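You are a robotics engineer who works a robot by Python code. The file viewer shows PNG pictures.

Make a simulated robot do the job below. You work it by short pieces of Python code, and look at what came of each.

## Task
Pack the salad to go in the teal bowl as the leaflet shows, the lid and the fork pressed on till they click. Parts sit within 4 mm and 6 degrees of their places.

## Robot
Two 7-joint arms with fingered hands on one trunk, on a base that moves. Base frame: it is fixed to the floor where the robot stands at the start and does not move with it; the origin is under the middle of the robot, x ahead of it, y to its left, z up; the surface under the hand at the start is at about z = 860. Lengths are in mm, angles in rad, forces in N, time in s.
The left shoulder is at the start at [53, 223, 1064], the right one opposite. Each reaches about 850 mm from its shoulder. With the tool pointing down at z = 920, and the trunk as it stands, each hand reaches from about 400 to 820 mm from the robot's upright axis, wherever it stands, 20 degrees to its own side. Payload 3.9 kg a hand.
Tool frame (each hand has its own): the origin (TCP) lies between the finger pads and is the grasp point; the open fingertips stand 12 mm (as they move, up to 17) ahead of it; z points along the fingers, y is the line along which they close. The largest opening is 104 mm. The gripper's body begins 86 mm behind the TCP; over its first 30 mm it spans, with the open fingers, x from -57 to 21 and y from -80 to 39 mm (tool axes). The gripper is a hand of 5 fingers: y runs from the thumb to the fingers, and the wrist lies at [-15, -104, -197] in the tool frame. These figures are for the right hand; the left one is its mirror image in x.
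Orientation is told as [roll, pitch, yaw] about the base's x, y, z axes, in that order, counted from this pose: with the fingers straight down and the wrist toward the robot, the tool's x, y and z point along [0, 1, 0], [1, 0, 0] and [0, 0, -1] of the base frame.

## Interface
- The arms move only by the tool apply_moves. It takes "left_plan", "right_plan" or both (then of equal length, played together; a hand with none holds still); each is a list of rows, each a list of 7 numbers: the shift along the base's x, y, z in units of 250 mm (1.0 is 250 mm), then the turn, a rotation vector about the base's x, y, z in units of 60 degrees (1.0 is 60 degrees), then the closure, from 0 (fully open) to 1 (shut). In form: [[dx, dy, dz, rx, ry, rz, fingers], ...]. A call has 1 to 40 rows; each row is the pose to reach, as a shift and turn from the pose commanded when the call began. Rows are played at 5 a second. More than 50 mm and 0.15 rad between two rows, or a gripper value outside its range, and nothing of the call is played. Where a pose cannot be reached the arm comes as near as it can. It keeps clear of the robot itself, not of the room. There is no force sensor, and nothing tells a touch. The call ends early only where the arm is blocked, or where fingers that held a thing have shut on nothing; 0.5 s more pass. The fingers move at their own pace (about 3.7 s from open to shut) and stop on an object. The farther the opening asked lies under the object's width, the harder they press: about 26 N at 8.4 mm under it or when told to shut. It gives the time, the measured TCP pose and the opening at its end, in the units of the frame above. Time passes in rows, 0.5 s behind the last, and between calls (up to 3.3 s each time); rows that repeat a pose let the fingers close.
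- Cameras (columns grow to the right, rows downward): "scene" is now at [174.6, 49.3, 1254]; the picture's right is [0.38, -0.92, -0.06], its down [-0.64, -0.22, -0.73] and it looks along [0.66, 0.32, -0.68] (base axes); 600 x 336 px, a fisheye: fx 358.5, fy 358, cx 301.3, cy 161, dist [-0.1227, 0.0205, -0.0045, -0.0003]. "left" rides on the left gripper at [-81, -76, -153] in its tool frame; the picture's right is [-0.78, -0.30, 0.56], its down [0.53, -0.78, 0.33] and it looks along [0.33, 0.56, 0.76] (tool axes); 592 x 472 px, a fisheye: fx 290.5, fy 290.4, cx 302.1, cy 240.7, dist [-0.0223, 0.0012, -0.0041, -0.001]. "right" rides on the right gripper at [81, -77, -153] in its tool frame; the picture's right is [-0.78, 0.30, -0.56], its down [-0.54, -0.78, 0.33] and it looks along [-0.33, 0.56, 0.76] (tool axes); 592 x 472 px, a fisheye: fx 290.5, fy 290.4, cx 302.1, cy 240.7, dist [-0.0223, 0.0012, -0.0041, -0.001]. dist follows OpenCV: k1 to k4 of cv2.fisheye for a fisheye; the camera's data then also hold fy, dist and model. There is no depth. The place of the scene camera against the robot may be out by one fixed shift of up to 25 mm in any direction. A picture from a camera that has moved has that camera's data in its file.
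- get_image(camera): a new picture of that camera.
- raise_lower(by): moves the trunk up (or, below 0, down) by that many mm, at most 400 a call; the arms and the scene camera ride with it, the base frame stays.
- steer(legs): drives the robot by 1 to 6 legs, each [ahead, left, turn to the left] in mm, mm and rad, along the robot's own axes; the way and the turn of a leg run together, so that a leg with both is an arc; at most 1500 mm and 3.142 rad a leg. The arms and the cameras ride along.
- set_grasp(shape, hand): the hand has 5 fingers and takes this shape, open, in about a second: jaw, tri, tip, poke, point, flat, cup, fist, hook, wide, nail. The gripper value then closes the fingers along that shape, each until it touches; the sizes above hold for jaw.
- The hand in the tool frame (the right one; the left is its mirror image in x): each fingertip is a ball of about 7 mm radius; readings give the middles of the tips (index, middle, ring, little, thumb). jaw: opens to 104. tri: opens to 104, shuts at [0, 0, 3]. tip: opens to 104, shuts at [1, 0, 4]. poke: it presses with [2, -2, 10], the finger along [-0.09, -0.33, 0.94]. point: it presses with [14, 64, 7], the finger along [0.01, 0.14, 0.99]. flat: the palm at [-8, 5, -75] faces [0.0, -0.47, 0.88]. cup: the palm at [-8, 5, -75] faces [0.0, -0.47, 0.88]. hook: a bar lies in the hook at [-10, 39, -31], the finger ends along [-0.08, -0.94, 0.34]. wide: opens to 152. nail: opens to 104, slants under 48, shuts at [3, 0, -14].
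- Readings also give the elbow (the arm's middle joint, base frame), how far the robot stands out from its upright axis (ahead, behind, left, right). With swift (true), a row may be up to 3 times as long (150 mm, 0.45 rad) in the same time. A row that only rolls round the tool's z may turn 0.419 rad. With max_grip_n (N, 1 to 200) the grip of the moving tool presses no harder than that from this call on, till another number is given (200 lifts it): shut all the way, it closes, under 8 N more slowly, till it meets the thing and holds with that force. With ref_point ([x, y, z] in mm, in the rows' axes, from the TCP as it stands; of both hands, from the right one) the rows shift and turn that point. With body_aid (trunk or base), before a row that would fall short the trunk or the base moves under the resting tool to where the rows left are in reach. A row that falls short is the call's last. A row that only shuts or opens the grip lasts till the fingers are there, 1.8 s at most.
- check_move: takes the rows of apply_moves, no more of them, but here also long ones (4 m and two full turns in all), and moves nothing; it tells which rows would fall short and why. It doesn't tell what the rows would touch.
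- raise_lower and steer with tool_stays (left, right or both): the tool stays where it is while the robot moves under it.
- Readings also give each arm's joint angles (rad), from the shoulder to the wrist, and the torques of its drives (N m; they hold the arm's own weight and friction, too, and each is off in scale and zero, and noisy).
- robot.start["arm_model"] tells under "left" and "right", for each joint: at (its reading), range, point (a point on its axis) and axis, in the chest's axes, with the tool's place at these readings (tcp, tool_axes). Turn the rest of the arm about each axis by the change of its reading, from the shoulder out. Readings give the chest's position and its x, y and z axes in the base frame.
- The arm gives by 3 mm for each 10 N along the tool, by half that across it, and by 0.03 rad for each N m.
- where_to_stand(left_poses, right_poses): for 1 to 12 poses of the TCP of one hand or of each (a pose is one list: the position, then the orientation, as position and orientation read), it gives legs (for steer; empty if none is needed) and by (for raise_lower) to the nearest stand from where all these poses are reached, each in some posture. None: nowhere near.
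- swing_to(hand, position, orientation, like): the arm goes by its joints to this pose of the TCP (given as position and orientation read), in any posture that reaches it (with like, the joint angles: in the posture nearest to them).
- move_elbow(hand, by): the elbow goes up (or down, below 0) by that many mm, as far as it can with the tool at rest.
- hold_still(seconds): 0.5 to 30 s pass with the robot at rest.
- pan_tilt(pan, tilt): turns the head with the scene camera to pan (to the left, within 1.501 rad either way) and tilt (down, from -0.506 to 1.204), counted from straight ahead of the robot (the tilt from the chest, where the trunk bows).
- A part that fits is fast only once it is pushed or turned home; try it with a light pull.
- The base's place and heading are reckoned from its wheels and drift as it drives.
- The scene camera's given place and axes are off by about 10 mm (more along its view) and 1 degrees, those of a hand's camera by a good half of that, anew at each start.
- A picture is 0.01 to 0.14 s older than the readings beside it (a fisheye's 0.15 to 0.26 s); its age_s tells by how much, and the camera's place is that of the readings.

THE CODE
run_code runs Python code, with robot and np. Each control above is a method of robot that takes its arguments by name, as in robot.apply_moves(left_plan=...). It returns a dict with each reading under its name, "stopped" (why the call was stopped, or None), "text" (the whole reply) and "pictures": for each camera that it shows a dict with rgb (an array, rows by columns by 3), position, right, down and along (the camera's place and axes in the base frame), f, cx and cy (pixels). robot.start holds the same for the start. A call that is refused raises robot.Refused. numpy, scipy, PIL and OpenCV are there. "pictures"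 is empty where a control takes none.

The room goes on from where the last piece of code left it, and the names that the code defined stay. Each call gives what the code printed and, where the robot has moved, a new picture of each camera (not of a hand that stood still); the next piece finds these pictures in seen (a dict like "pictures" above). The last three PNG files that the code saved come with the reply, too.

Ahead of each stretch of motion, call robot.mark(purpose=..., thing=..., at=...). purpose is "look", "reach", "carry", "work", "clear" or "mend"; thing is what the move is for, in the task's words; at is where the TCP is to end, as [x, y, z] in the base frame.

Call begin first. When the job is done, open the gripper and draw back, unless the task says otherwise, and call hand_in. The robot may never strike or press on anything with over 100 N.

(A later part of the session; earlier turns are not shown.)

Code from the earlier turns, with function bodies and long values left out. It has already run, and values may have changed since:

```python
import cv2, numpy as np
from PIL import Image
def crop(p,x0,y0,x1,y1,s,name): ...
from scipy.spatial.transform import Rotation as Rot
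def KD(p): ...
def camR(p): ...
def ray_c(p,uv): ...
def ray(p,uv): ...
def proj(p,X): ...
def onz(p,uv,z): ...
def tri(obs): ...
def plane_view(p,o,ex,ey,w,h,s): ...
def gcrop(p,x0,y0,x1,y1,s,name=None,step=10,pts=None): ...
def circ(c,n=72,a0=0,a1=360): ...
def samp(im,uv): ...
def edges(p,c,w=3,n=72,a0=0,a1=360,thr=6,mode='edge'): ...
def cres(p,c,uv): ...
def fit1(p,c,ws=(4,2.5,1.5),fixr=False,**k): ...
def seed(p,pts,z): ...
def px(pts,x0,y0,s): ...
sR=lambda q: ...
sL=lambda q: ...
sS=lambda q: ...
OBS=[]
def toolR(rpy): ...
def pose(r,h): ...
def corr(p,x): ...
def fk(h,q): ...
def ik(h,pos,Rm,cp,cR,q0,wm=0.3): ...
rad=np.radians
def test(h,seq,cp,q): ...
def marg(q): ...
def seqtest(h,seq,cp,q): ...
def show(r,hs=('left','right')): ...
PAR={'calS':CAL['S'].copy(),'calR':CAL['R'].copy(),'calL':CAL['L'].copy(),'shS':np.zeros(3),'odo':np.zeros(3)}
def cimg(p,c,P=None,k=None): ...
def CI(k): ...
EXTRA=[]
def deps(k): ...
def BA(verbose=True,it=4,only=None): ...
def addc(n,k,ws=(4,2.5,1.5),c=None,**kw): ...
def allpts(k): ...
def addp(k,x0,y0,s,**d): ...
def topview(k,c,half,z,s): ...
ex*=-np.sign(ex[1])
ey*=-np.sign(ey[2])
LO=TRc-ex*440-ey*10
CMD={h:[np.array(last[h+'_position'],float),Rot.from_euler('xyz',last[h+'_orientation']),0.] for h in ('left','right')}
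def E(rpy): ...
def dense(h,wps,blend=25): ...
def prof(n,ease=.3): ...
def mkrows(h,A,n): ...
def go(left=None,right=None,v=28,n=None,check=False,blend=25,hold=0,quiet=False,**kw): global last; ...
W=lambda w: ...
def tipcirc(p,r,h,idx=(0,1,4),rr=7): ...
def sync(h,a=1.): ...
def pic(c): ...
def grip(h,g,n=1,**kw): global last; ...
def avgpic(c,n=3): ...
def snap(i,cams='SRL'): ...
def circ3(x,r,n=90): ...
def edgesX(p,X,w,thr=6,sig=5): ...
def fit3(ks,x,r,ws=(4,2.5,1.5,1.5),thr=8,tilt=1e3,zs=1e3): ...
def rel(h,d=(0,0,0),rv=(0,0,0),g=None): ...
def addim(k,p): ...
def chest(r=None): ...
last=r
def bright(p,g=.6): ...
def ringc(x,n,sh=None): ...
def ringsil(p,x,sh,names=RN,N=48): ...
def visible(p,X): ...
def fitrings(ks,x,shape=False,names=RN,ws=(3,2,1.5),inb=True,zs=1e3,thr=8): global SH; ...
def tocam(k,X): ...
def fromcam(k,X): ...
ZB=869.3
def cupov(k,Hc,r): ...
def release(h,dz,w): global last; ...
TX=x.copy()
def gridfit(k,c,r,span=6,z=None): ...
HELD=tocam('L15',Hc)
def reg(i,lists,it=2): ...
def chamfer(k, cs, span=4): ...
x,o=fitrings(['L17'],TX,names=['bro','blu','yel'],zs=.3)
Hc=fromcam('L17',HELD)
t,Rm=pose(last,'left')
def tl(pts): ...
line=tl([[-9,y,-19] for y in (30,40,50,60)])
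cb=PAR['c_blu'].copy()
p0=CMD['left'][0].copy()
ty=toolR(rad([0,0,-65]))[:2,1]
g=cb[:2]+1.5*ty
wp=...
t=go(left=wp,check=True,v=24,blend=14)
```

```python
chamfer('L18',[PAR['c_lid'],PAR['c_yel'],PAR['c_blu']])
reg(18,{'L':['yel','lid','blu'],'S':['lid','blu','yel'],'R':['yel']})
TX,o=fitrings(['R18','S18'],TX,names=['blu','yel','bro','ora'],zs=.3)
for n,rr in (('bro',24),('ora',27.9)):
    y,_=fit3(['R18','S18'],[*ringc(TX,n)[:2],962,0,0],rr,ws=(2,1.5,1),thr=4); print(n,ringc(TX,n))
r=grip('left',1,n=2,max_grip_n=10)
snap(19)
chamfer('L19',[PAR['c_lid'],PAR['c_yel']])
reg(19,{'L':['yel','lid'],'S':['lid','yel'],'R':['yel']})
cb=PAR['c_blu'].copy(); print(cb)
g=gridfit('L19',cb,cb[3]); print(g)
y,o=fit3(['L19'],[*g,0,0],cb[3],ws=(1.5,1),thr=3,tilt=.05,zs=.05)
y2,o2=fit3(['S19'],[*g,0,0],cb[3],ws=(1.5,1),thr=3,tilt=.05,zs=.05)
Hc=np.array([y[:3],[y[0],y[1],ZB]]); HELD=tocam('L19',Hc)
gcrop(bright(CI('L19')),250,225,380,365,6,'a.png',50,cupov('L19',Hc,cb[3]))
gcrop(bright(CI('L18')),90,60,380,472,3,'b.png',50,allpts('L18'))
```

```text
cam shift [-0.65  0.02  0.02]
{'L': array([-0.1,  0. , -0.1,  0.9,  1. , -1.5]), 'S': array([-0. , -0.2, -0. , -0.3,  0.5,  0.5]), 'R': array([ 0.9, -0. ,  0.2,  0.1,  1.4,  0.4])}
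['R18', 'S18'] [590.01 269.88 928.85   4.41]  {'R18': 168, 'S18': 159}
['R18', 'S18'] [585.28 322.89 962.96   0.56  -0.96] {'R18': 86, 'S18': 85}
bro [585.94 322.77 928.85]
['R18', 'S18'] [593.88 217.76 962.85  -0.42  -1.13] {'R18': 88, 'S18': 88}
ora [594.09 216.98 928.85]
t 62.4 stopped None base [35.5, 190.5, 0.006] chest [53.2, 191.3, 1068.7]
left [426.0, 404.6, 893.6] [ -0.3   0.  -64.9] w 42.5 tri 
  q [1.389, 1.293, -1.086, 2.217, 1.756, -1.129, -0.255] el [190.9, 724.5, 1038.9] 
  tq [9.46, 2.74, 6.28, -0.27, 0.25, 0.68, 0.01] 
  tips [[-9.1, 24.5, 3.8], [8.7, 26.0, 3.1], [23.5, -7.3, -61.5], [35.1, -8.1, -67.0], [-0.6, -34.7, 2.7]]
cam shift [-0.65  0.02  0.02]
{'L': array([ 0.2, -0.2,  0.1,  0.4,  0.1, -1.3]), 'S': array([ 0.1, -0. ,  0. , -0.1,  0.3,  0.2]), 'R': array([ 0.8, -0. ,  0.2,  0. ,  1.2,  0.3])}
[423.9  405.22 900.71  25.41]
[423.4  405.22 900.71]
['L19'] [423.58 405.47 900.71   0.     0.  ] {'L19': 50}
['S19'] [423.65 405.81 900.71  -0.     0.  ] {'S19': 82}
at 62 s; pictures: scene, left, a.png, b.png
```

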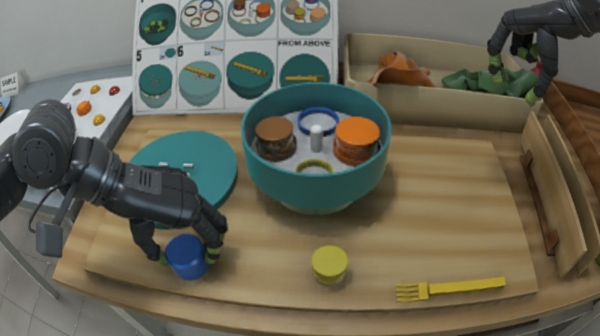

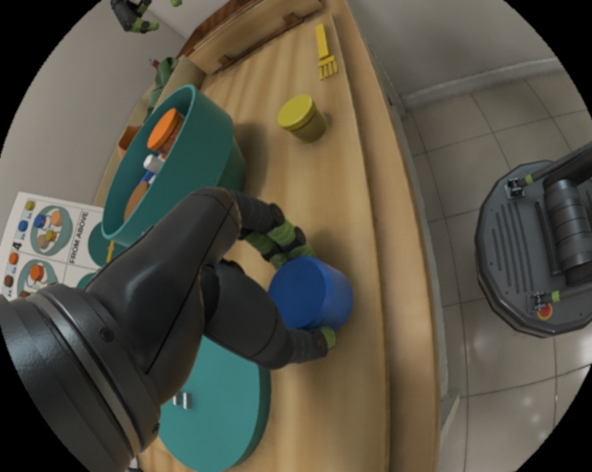

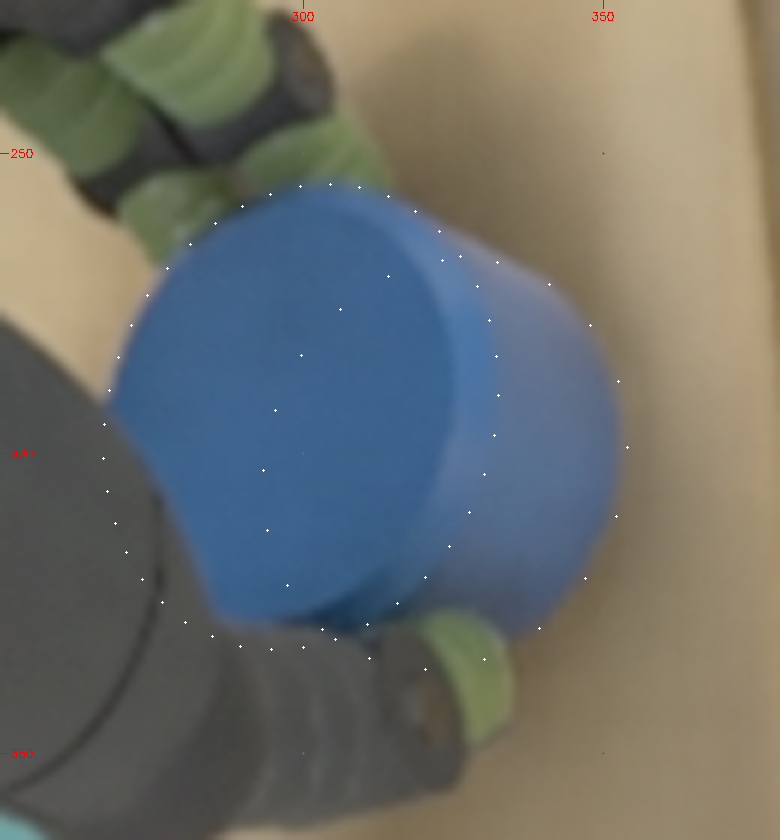

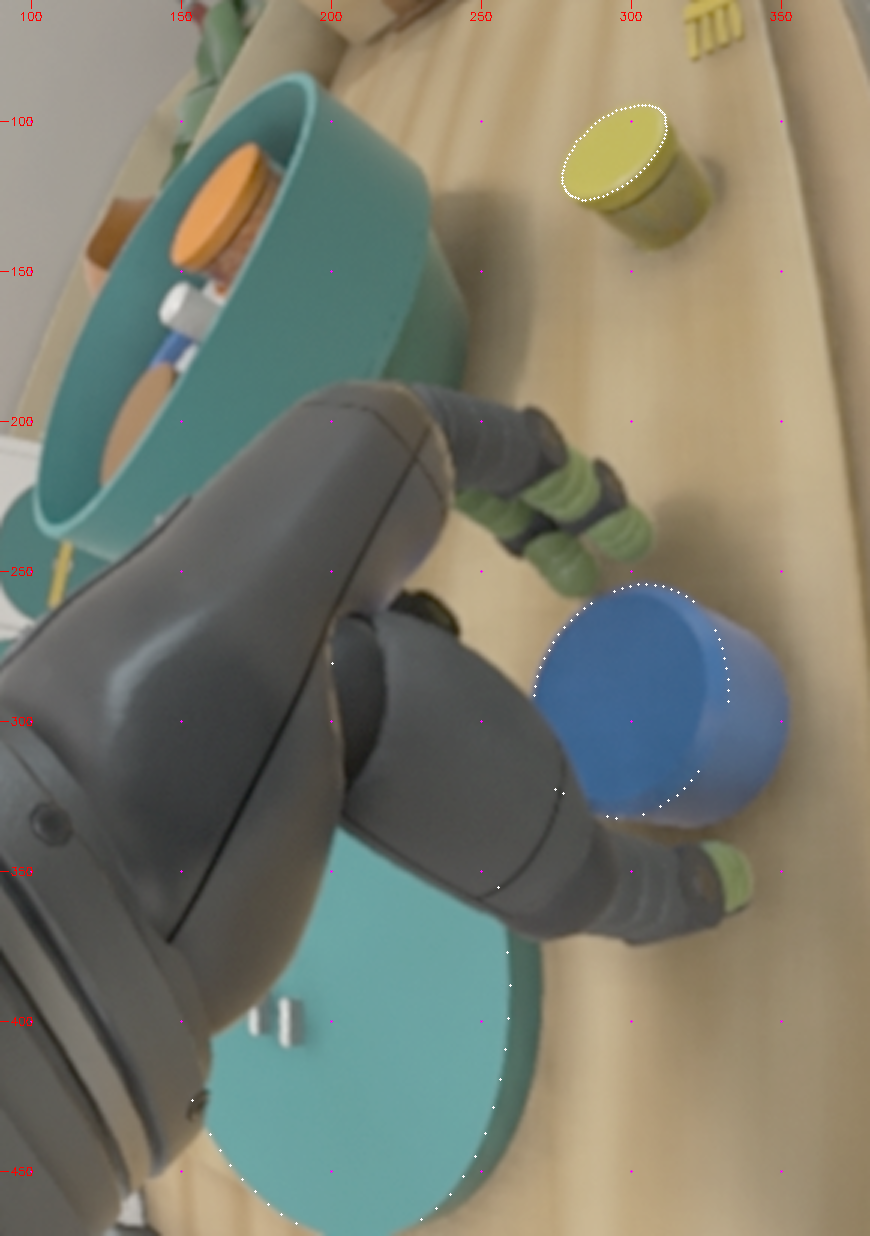

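```python
def carry(n,y,yaw0,yaw1,zh):
    tg=ringc(TX,n); p0=CMD['left'][0].copy(); off=Rot.from_euler('z',rad(yaw1-yaw0)).apply([*(p0[:2]-y[:2]),0])[:2]; xy=tg[:2]+off; d=xy-p0[:2]; print(xy)
    return xy,[([*(p0[:2]+.02*d),975],None),([*(p0[:2]+.25*d),1028],[0,0,yaw0+.3*(yaw1-yaw0)]),([*xy,1028],[0,0,yaw1]),([*xy,zh],None)]
xy,wp=carry('blu',y,-65,-88,970)
robot.mark(purpose='carry',thing='the blue cup',at=[float(xy[0]),float(xy[1]),954.])
t=go(left=wp,check=True,v=24,blend=18)
if 'every row is in reach' in t: r=go(left=wp,v=24,blend=18)
snap(20)
PAR['c_broB']=np.array([585.3,322.9,962.9,24]); PAR['c_oraB']=np.array([593.9,217.8,962.9,27.9])
chamfer('L20',[PAR['c_rimI'],PAR['c_rimO'],PAR['c_yel'],PAR['c_broB'],PAR['c_oraB']])
for k in ('R18','S18','L18'):
    for n in ('broB','oraB'):
        if (k,n)!=('L18','broB'): addc(n,k,ws=(2,1.5,1))
reg(20,{'L':['rimI','rimO','yel','broB','oraB'],'S':['lid','yel'],'R':['yel','oraB']})
x,o=fitrings(['L20'],TX,zs=.3)
x2,o2=fitrings(['S20','R20'],TX,zs=.3)
Hc=fromcam('L20',HELD); print(Hc, ringc(x,'blu'),ringc(x2,'blu'))
y,_=fit3(['S20','R20','L20'],[*Hc[0],0,0],25.4,ws=(1.5,1),thr=3)
gcrop(bright(CI('L20')),200,100,592,472,3,'a.png',50,np.vstack([o['L20'],allpts('L20')]))
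Image.fromarray(np.hstack([gcrop(bright(CI('L20')),250,225,380,365,6,None,50,cupov('L20',Hc,25.4)),gcrop(bright(CI('R20')),165,70,235,140,12,None,50,cupov('R20',Hc,25.4))])).save('b.png')
```

```text
[643.22 272.42]
18 rows: every row is in reach
left fingertips at the last pose, as now bent (base frame): [[635.0, 246.0, 966.0], [653.0, 246.0, 966.0], [667.0, 279.0, 1032.0], [679.0, 281.0, 1038.0], [642.0, 306.0, 967.0]]
t 67.0 stopped None base [35.5, 190.5, 0.006] chest [56.6, 191.5, 1067.8]
left [643.7, 272.2, 970.3] [  0.2  -0.1 -87.9] w 42.1 tri 
  q [1.712, 0.368, -1.126, 1.0, 1.826, -1.524, -0.873] el [403.2, 515.5, 1064.0] 
  tq [19.97, 0.21, 6.06, 1.34, 0.74, 0.43, -0.02] 
  tips [[-9.1, 24.5, 3.8], [9.0, 25.0, 3.6], [25.2, -5.3, -65.3], [37.1, -6.5, -70.9], [-0.6, -34.7, 2.7]]
  meas-cmd left [ 0.5 -0.2  0.3] [-0.11 -0.18  0.05]
cam shift [ 1.36 -1.32  0.02]
broB R18 [585.5 323.  962.9  24.3] 70
oraB R18 [594.1 217.8 962.9  28. ] 69
broB S18 [585.1 322.7 962.9  24.1] 65
oraB S18 [593.4 217.4 962.9  28.1] 69
oraB L18 [593.9 217.3 962.9  28.7] 71
{'L': array([-1.1, -0.1,  0.8,  0.6,  1.4,  0.3]), 'S': array([ 0. , -0. , -0.1, -0. ,  0.5, -0.3]), 'R': array([ 0. ,  0.9,  0. , -1.4, -0.2,  0.1])}
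['L20'] [589.59 269.95 928.8    4.42]  {'L20': 198}
['S20', 'R20'] [589.78 270.43 929.08   4.69]  {'S20': 126, 'R20': 131}
[[643.63 272.87 976.12]
 [643.77 272.83 944.71]] [642.48 274.04 928.8 ] [642.65 274.77 929.08]
['S20', 'R20', 'L20'] [643.45 273.43 976.84   0.03  -0.98] {'S20': 80, 'R20': 60, 'L20': 52}
at 67 s; pictures: scene, left, a.png, b.png
```

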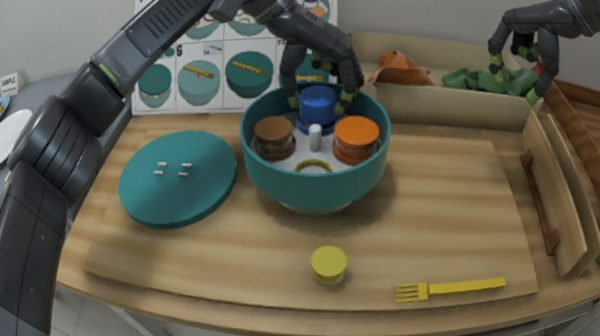

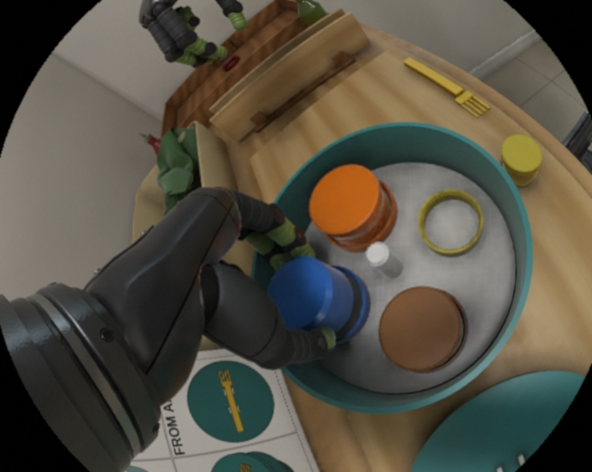

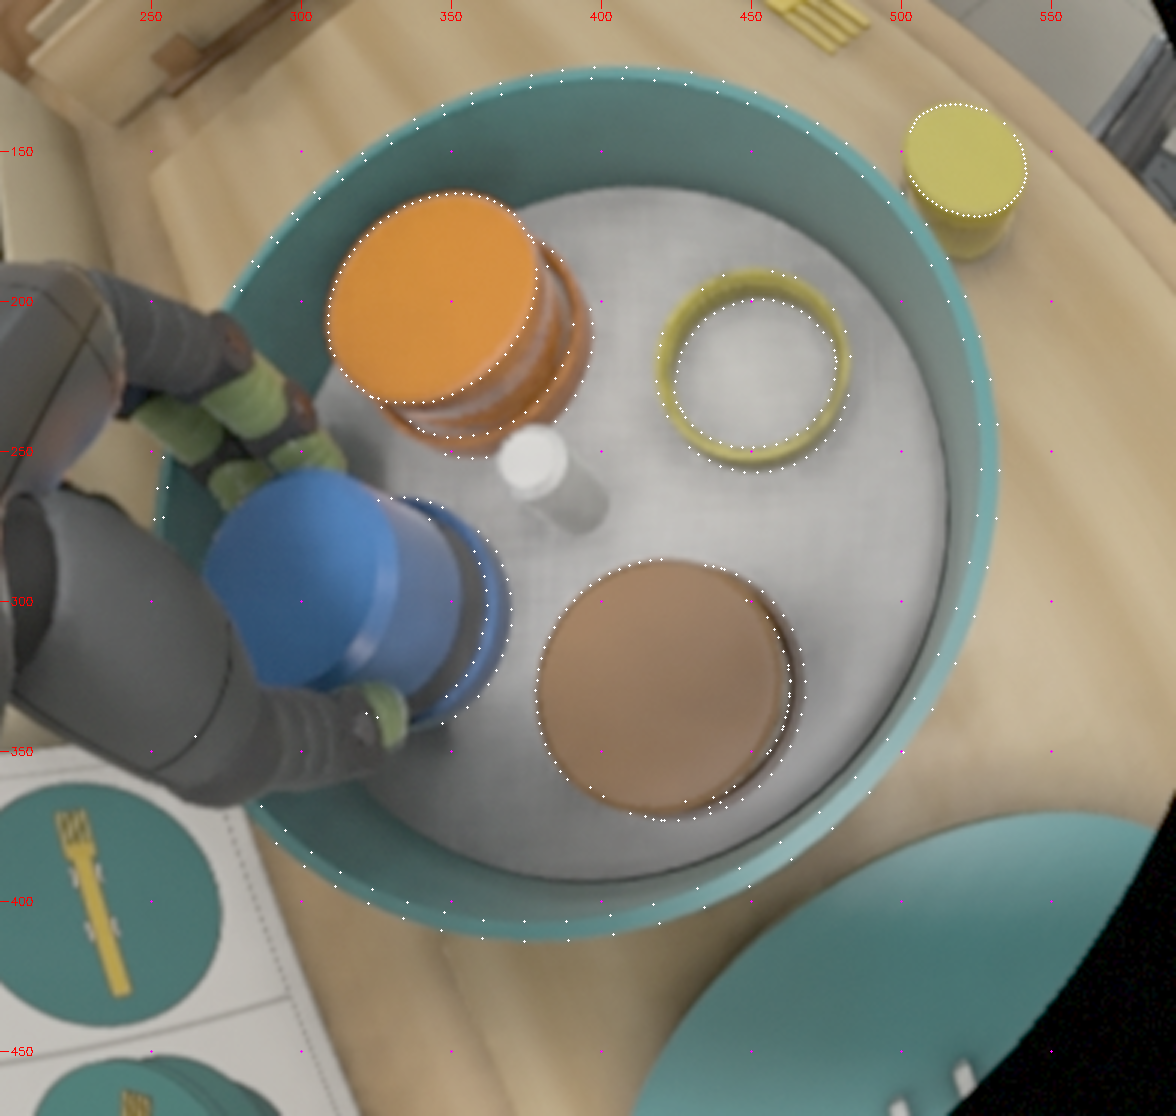

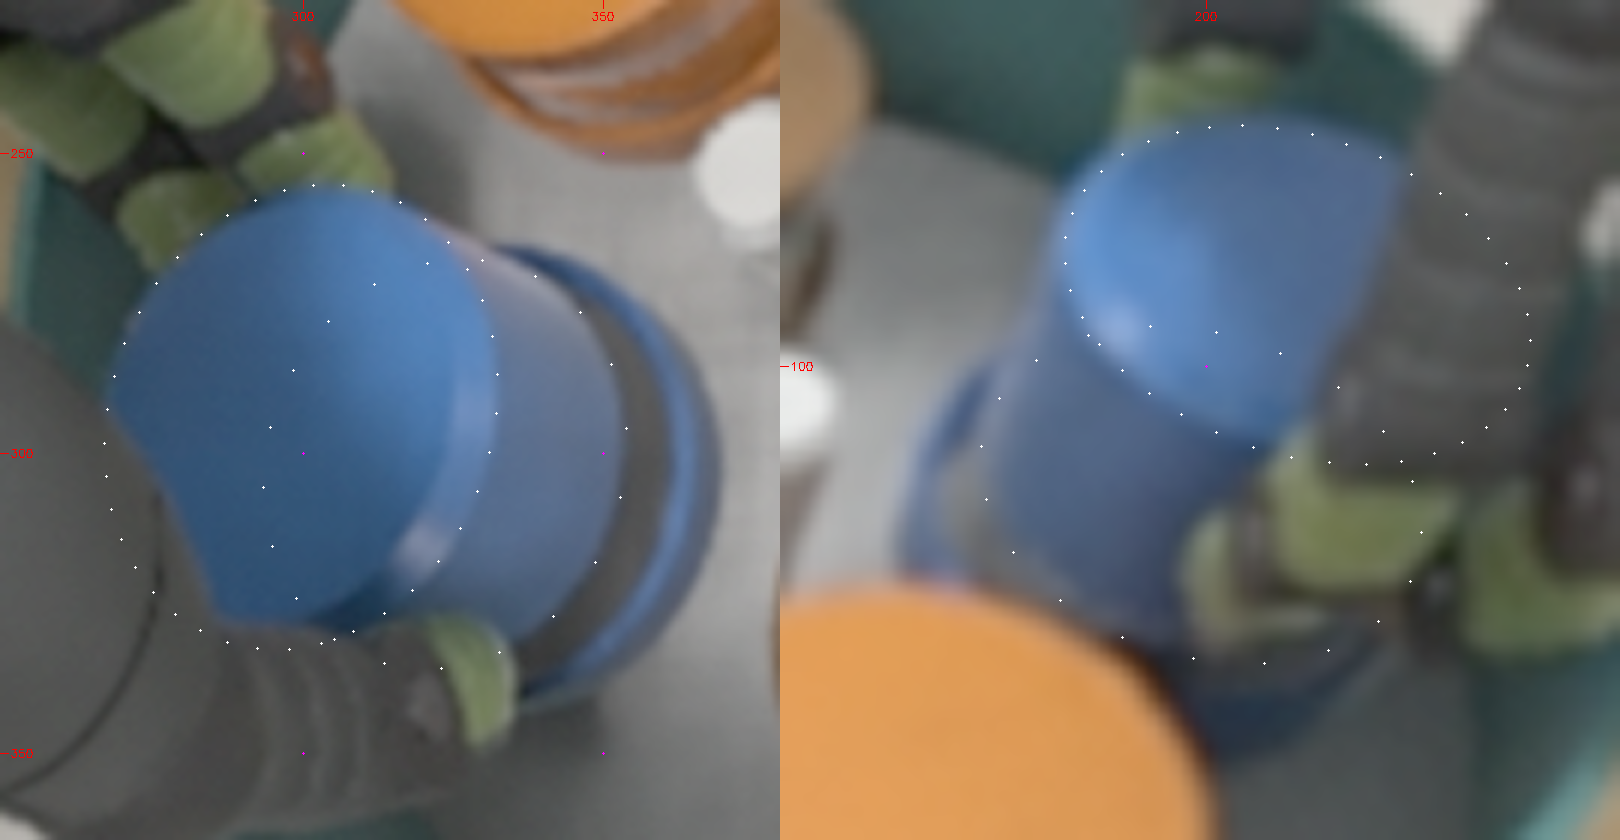

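```python
TX=x.copy()
r=go(left=[rel('left',(-1.4,1.2,-3)),rel('left',(-1.4,1.2,-16.3))],n=5,blend=2)
snap(21)
chamfer('L21',[PAR['c_rimI'],PAR['c_rimO'],PAR['c_broB'],PAR['c_oraB']])
reg(21,{'L':['rimI','rimO','broB','oraB']})
x,o=fitrings(['L21'],TX,zs=.3)
Hc=fromcam('L21',HELD); print(Hc, ringc(x,'blu'))
Image.fromarray(np.hstack([gcrop(bright(CI('L21')),250,225,380,365,6,None,50,cupov('L21',Hc,25.4)),gcrop(bright(CI('R21')),165,70,235,140,12,None,50)])).save('b.png')
Image.fromarray(plane_view(CI('L20'),LO+ex*325+ey*185,ex,ey,115,115,9)).save('c.png')
```

```text
t 68.4 stopped None base [35.5, 190.5, 0.006] chest [56.4, 191.4, 1067.9]
left [642.2, 273.1, 955.4] [  0.2  -0.1 -87.9] w 42.1 tri 
  q [1.679, 0.384, -1.126, 1.035, 1.815, -1.503, -0.873] el [401.4, 518.3, 1055.6] 
  tq [18.49, 0.18, 5.36, 1.12, 0.51, 0.31, -0.05] 
  tips [[-9.1, 24.5, 3.8], [9.0, 25.0, 3.6], [25.2, -5.3, -65.3], [37.1, -6.5, -70.9], [-0.6, -34.7, 2.7]]
  meas-cmd left [ 0.4 -0.5  1.7] [-0.11 -0.18  0.05]
cam shift [0.02 0.69 0.69]
{'L': array([-0.4, -0.3, -0.8, -0.5,  1.7,  3.1])}
['L21'] [589.42 270.47 928.88   4.62]  {'L21': 182}
[[641.14 275.01 960.95]
 [641.32 275.05 929.54]] [642.3  274.74 928.88]
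at 68 s; pictures: scene, left, b.png, c.png
```

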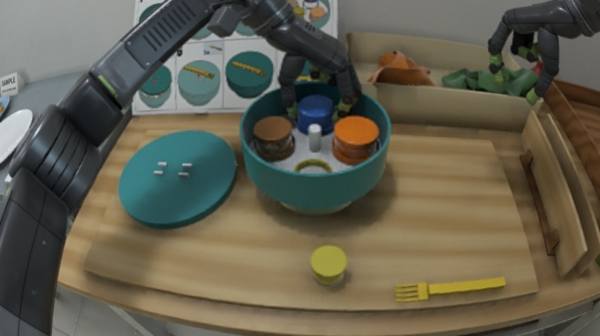

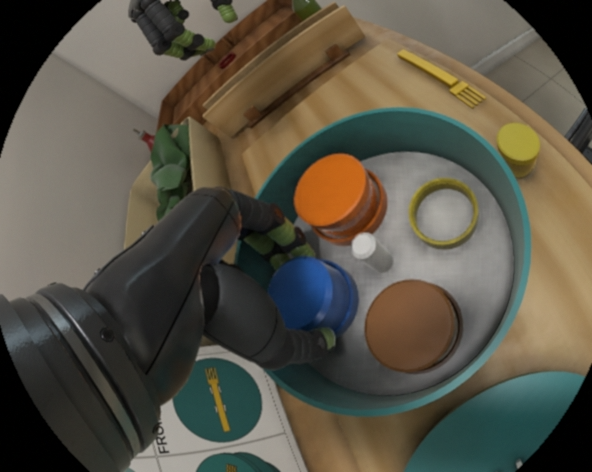

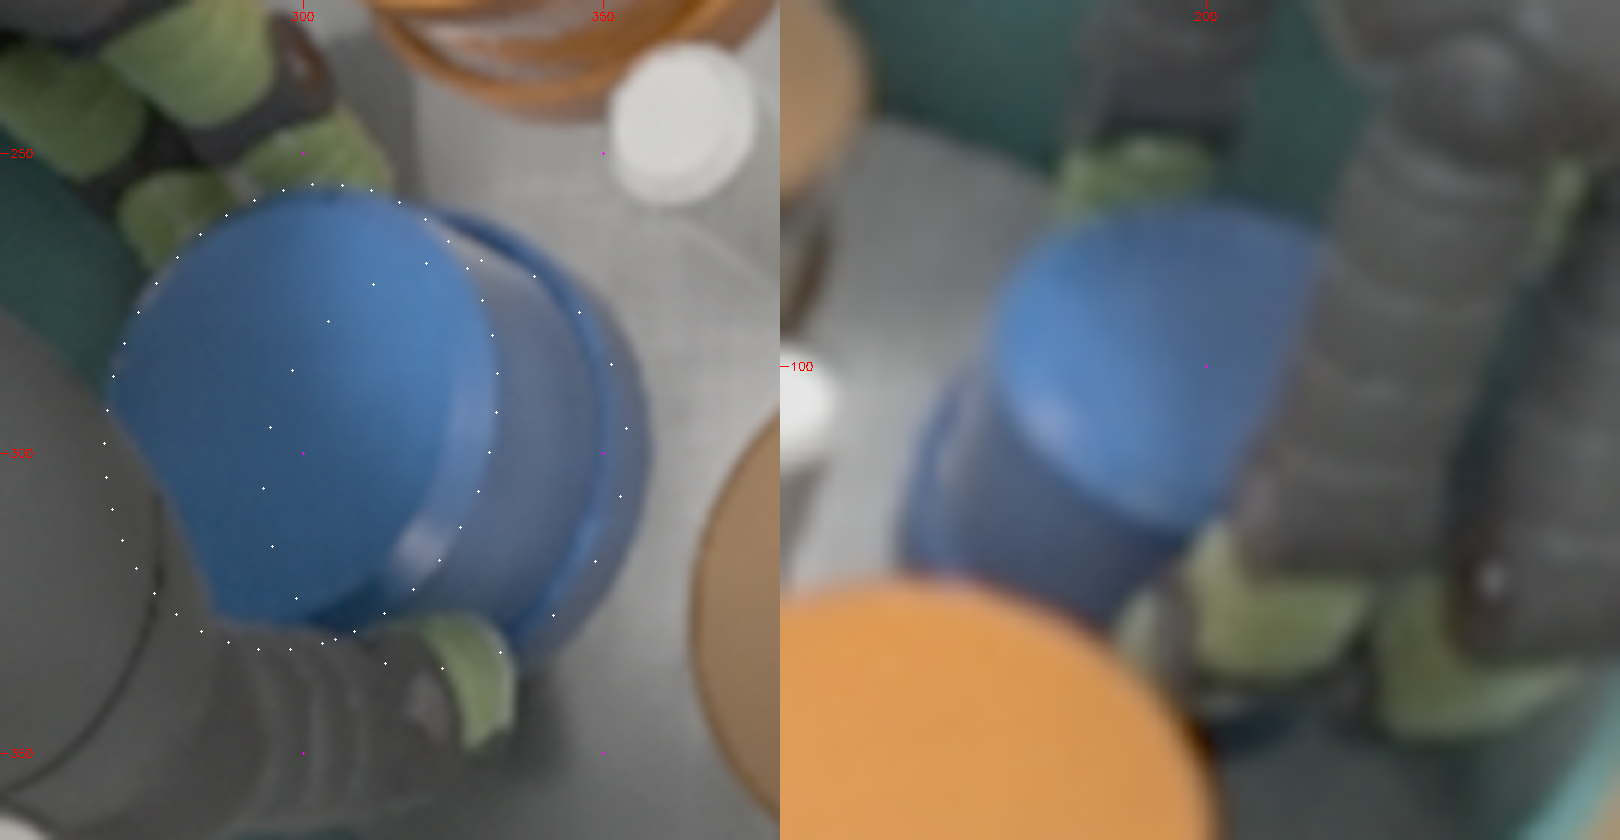

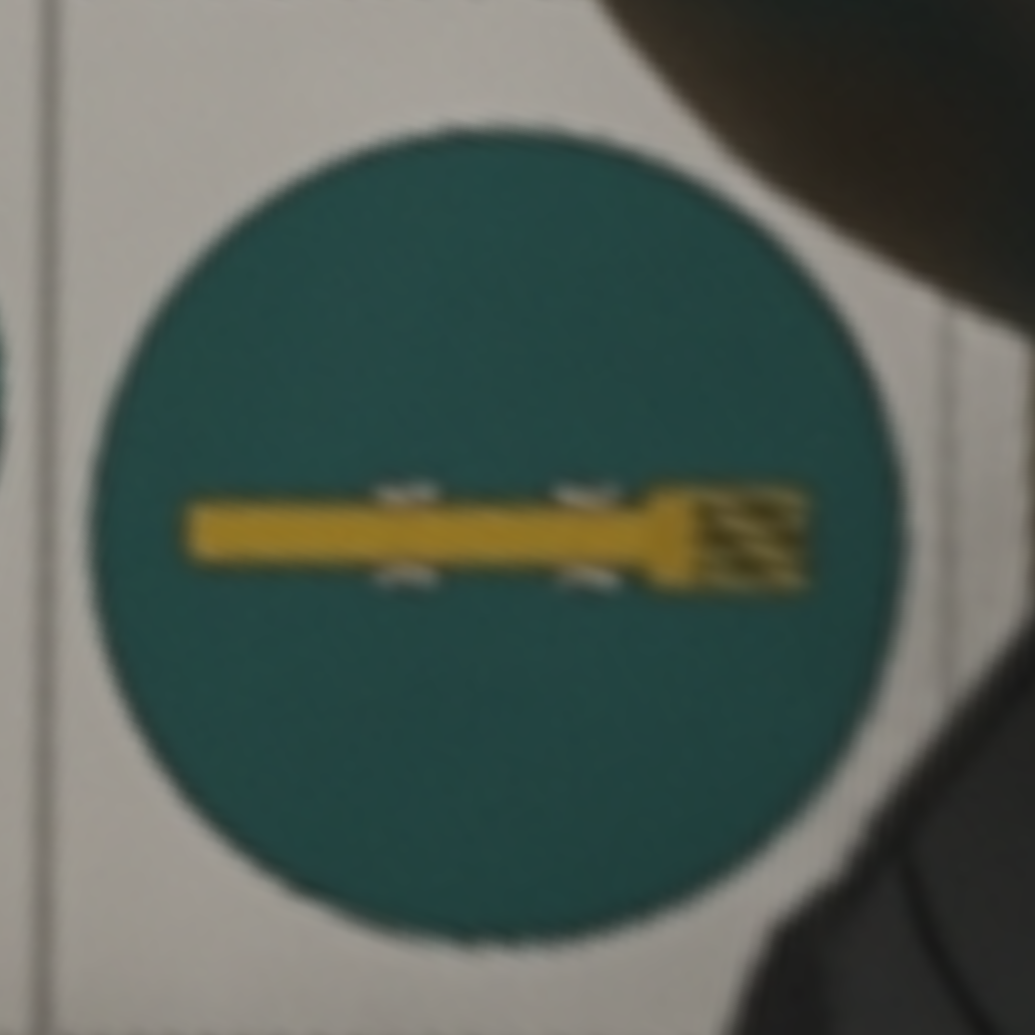

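```python
robot.mark(purpose='clear',thing='the blue cup',at=[642,275,1010])
r=release('left',0,58)
cb=PAR['c_yel'].copy(); p0=CMD['left'][0].copy()
robot.mark(purpose='reach',thing='the yellow cup',at=[float(cb[0]),float(cb[1]),895.5])
ty=toolR(rad([0,0,-82]))[:2,1]; g=cb[:2]+1.0*ty
wp=[(p0+[0,2,5],None,W(58)),(p0+[0,2,60],None,W(58)),([*(g+[5,0]),1018],[0,0,-82],W(62)),([*g,950],None,W(62)),([*g,895.5],None,W(62))]
t=go(left=wp,check=True,v=24,blend=18)
if 'every row is in reach' in t: r=go(left=wp,v=24,blend=18)
snap(22)
```

```text
t 70.1 stopped None base [35.5, 190.5, 0.006] chest [56.6, 191.4, 1067.8]
left [642.4, 273.5, 952.8] [  0.1  -0.1 -87.9] w 58.5 tri 
  q [1.676, 0.386, -1.126, 1.037, 1.815, -1.503, -0.873] el [403.5, 522.9, 1055.3] 
  tq [20.38, 0.12, 5.84, 1.24, 0.64, 0.45, 0.0] 
  tips [[-8.6, 35.6, 4.1], [9.1, 35.7, 3.8], [25.0, -7.1, -58.1], [36.0, -7.5, -64.3], [-0.1, -36.7, 2.9]]
17 rows: every row is in reach
left fingertips at the last pose, as now bent (base frame): [[435.0, 198.0, 891.0], [453.0, 200.0, 891.0], [463.0, 244.0, 953.0], [474.0, 247.0, 959.0], [434.0, 271.0, 892.0]]
t 74.2 stopped None base [35.5, 190.5, 0.006] chest [54.3, 190.9, 1067.5]
left [438.7, 235.1, 895.4] [  0.1   0.3 -81.9] w 61.4 tri 
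  q [1.504, 0.721, -1.204, 2.08, 1.602, -1.204, -0.117] el [343.4, 615.7, 1015.6] 
  tq [13.85, 0.23, 6.52, -0.12, 0.12, 0.71, -0.05] 
  tips [[-7.9, 37.8, 3.9], [9.3, 38.1, 4.1], [24.1, -7.7, -56.0], [36.2, -7.7, -61.2], [-0.2, -37.9, 3.0]]
  meas-cmd left [-0.7  0.4 -0.1] [ 0.3  -0.07  0.12]
at 74 s; pictures: scene, left
```

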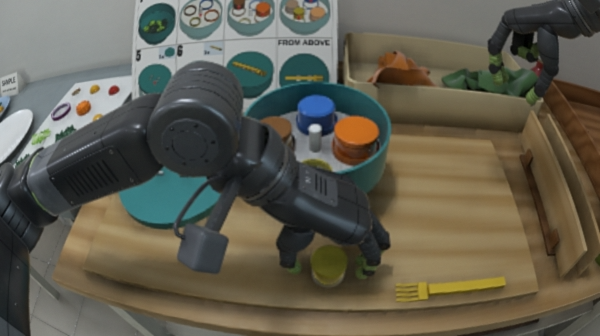

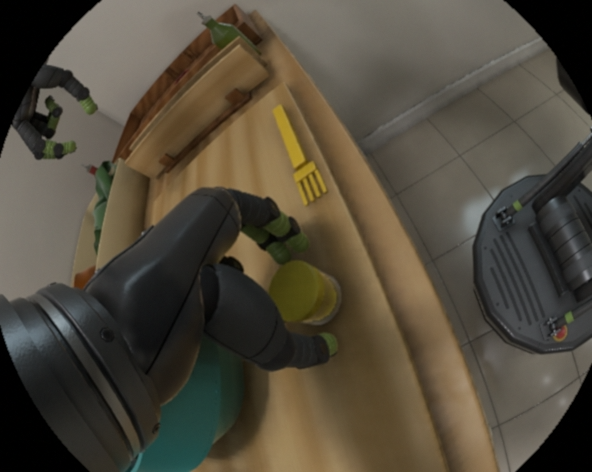

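```python
reg(22,{'L':['yel'],'S':['lid','yel'],'R':['yel']})
for k in ('R22','S22'):
    print(k,fit1(CI(k),PAR['c_oraB'],ws=(3,2,1.5))[0],PAR['c_oraB'])
y,_=fit3(['R22','S22'],[*ringc(TX,'blu')[:2],960,0,0],25.4,ws=(2,1.5,1),thr=4); print(ringc(TX,'blu')); PAR['c_bluB']=np.r_[y[:3],25.4]
for k in ('R22','S22'): addc('bluB',k,ws=(1.5,1))
Image.fromarray(np.hstack([gcrop(bright(CI(k)),0,0,260,230,3,None,50) for k in ('R18','R22')])).save('b.png')
r=grip('left',1,n=2,max_grip_n=10)
snap(23)
cb=PAR['c_yel'].copy()
PAR['nL23']=PAR['nL22'].copy(); PAR['nS23']=PAR['nS22'].copy()
g=gridfit('L23',cb,cb[3]); print(g)
y,o=fit3(['L23'],[*g,0,0],cb[3],ws=(1.5,1),thr=3,tilt=.05,zs=.05)
y2,o2=fit3(['S23'],[*g,0,0],cb[3],ws=(1.5,1),thr=3,tilt=.05,zs=.05)
Hc=np.array([y[:3],[y[0],y[1],ZB]]); HELD=tocam('L23',Hc)
gcrop(bright(CI('L23')),250,225,380,365,6,'a.png',50,cupov('L23',Hc,cb[3]))
gcrop(CI('L22'),255,90,345,215,8,'c.png',20)
```

```text
{'L': array([-0.1,  0.6, -0. , -0.6, -0.3,  0.1]), 'S': array([ 0.5, -0.1,  0.2, -0.8, -1.3, -1.2]), 'R': array([-0.3,  0.7,  0.1, -0.9, -0.1, -1.2])}
R22 [593.29 218.99 963.12  28.08] [593.53 218.32 963.12  28.14]
S22 [592.9  219.2  963.12  28.23] [593.53 218.32 963.12  28.14]
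['R22', 'S22'] [640.85 276.36 960.79   0.63  -0.99] {'R22': 77, 'S22': 85}
[642.48 274.04 928.8 ]
bluB R22 [640.8 276.2 960.8  25.6] 62
bluB S22 [640.9 276.4 960.8  25.7] 63
t 76.6 stopped None base [35.5, 190.5, 0.006] chest [54.3, 190.9, 1067.5]
left [438.7, 235.0, 895.6] [  0.1   0.3 -81.9] w 29.5 tri 
  q [1.506, 0.721, -1.203, 2.08, 1.602, -1.204, -0.117] el [343.4, 615.7, 1015.6] 
  tq [14.14, 0.82, 6.56, 0.17, 0.11, 0.7, 0.01] 
  tips [[-9.4, 20.5, 4.8], [8.7, 22.5, 3.8], [24.4, -7.2, -62.7], [36.4, -7.1, -68.1], [0.4, -26.5, 2.9]]
[438.17 236.75 902.94]
['L23'] [438.83 236.93 902.94   0.     0.  ] {'L23': 47}
['S23'] [439.47 236.89 902.94  -0.    -0.  ] {'S23': 53}
at 77 s; pictures: scene, left, b.png, a.png, c.png
```

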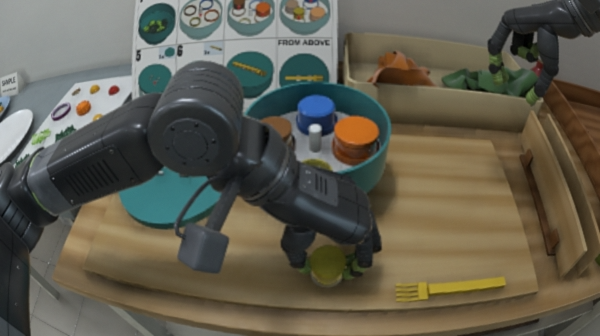

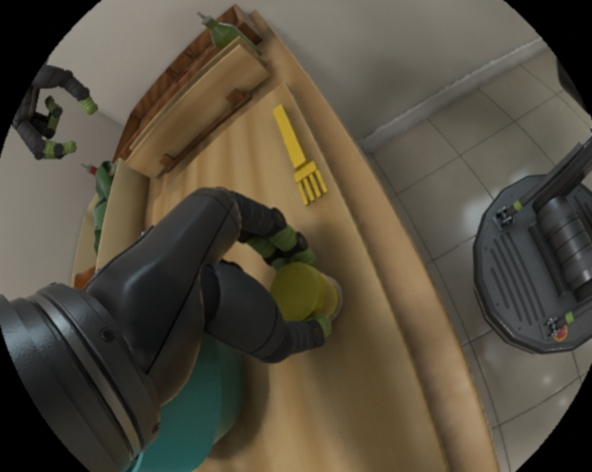

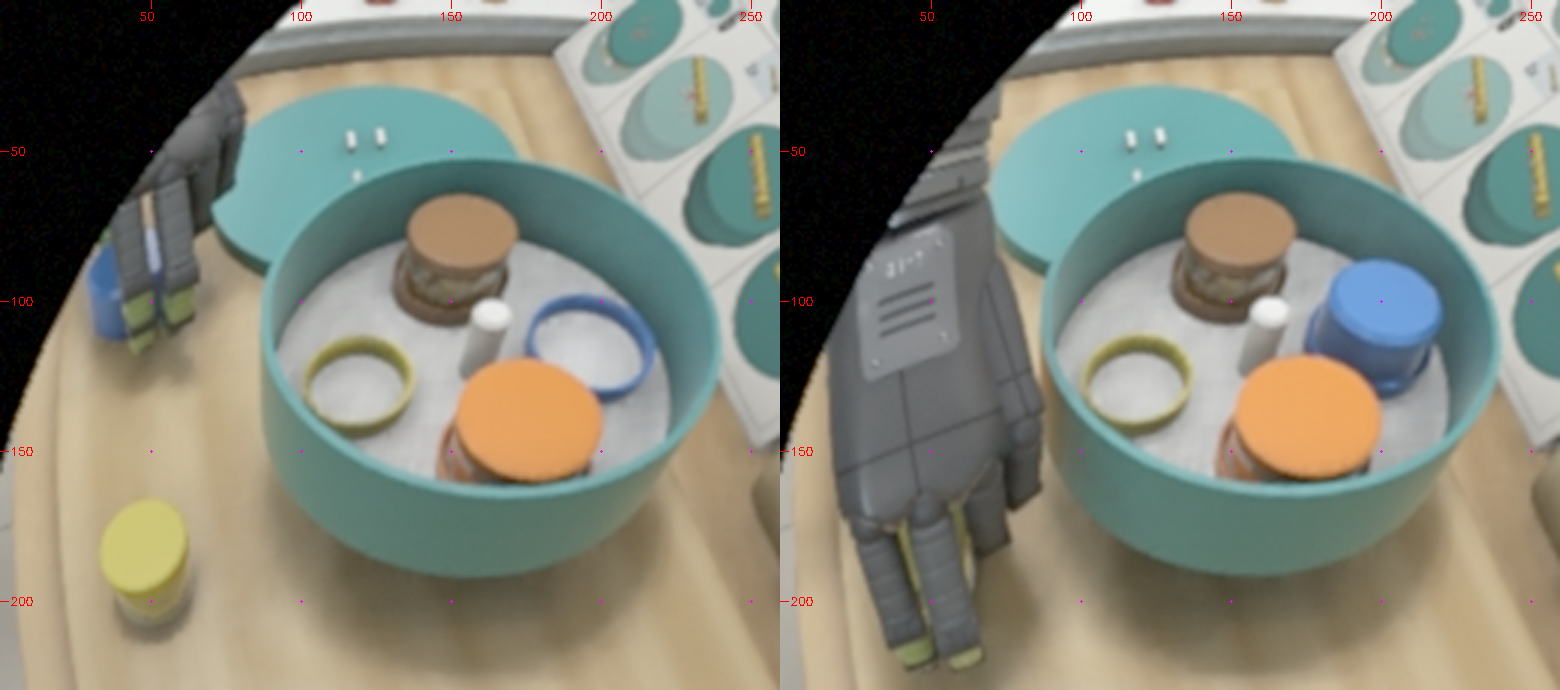

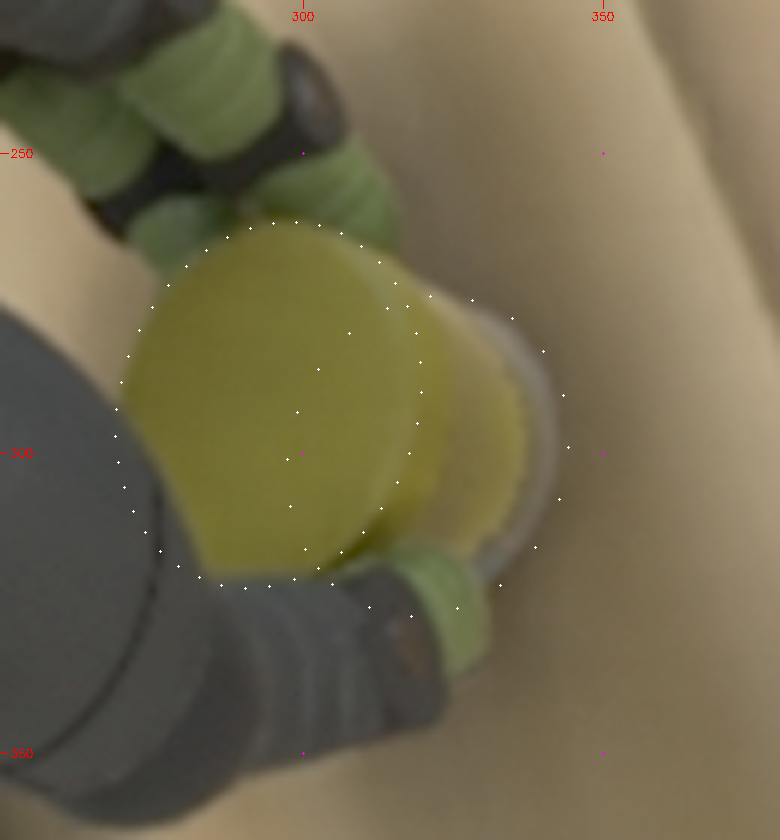

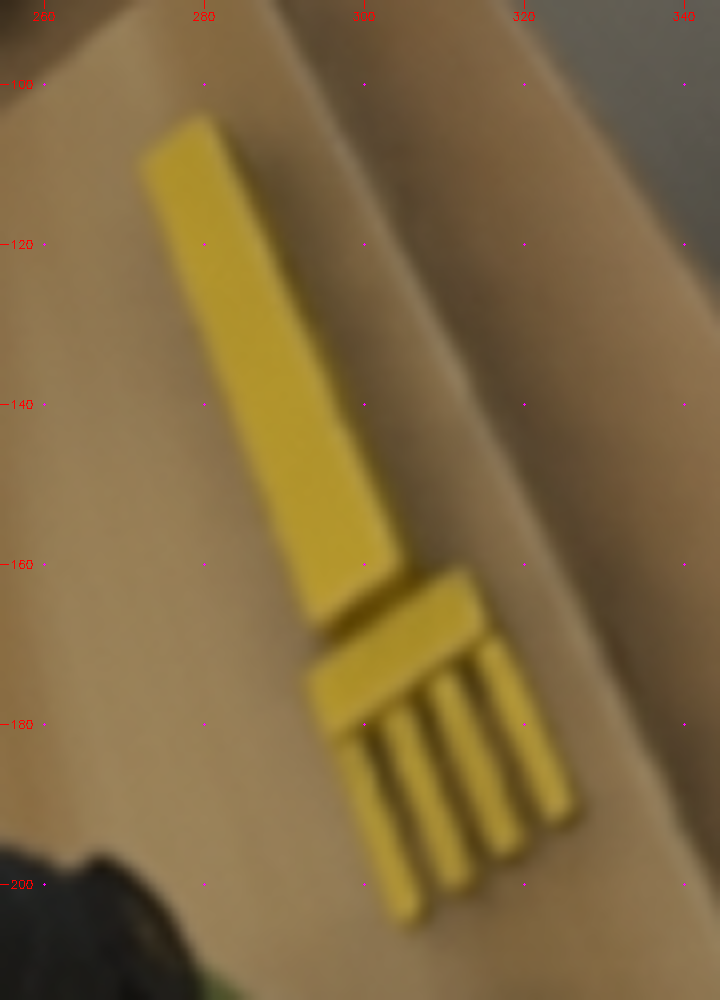

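```python
addp('L22',255,90,8,fend=(172,139),fneck=(359,590),ftip=(484,865))
# the bowl shifted ~1 mm from picture 21 on: keep those circles apart
OBS[:]=[o for o in OBS if o[1]!='L21']
for n in ('rimI','rimO','broB','oraB'): PAR['c_'+n+'2']=PAR['c_'+n]+[-.5,1,0,0]
for n in ('rimI','rimO','broB','oraB'):
    EXTRA.append((['c_'+n,'c_'+n+'2'],lambda P,n=n:(P['c_'+n]-P['c_'+n+'2'])/[3,3,.1,.1]))
EXTRA.append((['c_rimI2','c_rimO2'],lambda P:(P['c_rimI2']-P['c_rimO2'])[:2]/.2))
for k in ('R22','S22'): addc('oraB2',k,ws=(1.5,1))
addc('broB2','R22',ws=(1.5,1))
TX,o=fitrings(['R22','S22'],TX,zs=.3)
tg=ringc(TX,'yel'); p0=CMD['left'][0].copy(); xy=p0[:2]+tg[:2]-y[:2]
wp=[(p0+[-4,0,25],None),(p0+[-2,0,95],None),([*(p0[:2]*.7+xy*.3),1026],None),([*xy,1026],None),([*xy,970],None)]
robot.mark(purpose='carry',thing='the yellow cup',at=[float(xy[0]),float(xy[1]),954.])
t=go(left=wp,check=True,v=22,blend=16)
if 'every row is in reach' in t: r=go(left=wp,v=22,blend=16)
snap(24)
chamfer('L24',[PAR['c_rimI2'],PAR['c_rimO2'],PAR['c_broB2'],PAR['c_oraB2']])
reg(24,{'L':['rimI2','rimO2'],'S':['lid','oraB2'],'R':['bluB','oraB2']})
x,o=fitrings(['L24'],TX,zs=.3)
x2,o2=fitrings(['S24','R24'],TX,zs=.3)
Hc=fromcam('L24',HELD); print(Hc, ringc(x,'yel'),ringc(x2,'yel'))
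y,_=fit3(['S24','R24','L24'],[*Hc[0],0,0],19.9,ws=(1.5,1),thr=3)
gcrop(bright(CI('L24')),130,180,450,472,3,'a.png',50,np.vstack([o['L24'],allpts('L24')]))
Image.fromarray(np.hstack([gcrop(bright(CI('L24')),250,225,380,365,6,None,50,cupov('L24',Hc,19.9)),gcrop(bright(CI('R24')),85,80,155,150,12,None,50,cupov('R24',Hc,19.9))])).save('b.png')
```

```text
oraB2 R22 [593.3 219.  963.1  28.1] 71
oraB2 S22 [592.9 219.2 963.1  28.2] 70
broB2 R22 [583.9 323.8 962.9  24.3] 69
['R22', 'S22'] [589.25 271.38 928.83   5.28]  {'R22': 121, 'S22': 101}
13 rows: every row is in reach
left fingertips at the last pose, as now bent (base frame): [[531.0, 241.0, 966.0], [549.0, 243.0, 966.0], [560.0, 274.0, 1033.0], [572.0, 275.0, 1038.0], [533.0, 289.0, 967.0]]
t 79.6 stopped None base [35.5, 190.5, 0.006] chest [54.8, 191.0, 1067.5]
left [538.4, 263.5, 969.3] [  0.1   0.3 -82. ] w 29.4 tri 
  q [1.655, 0.618, -1.134, 1.639, 1.794, -1.381, -0.408] el [365.6, 588.9, 1052.7] 
  tq [16.5, 0.54, 6.86, 0.26, 0.31, 0.75, 0.0] 
  tips [[-9.4, 20.5, 4.8], [8.7, 22.5, 3.8], [25.0, -5.1, -65.0], [36.4, -6.6, -69.2], [0.4, -26.5, 2.9]]
  meas-cmd left [ 1.4 -0.8 -0.7] [ 0.3  -0.07  0.01]
cam shift [0.02 0.69 0.69]
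{'L': array([-0.5, -0.2, -0.6,  0.4, -0.3, -0.2]), 'S': array([ 0.5, -0.1,  0.2, -0.8, -0.2,  1.3]), 'R': array([-0.2,  0.9, -0.1, -1.3, -0.6, -0.9])}
['L24'] [588.82 270.96 928.85   5.05]  {'L24': 73}
['S24', 'R24'] [589.31 271.14 929.83   6.16]  {'S24': 81, 'R24': 71}
[[538.49 263.81 979.22]
 [538.55 263.89 945.59]] [535.98 266.3  928.85] [536.56 265.44 929.83]
['S24', 'R24', 'L24'] [538.88 263.73 979.13   0.06   0.45] {'S24': 71, 'R24': 43, 'L24': 58}
at 80 s; pictures: scene, left, a.png, b.png
```

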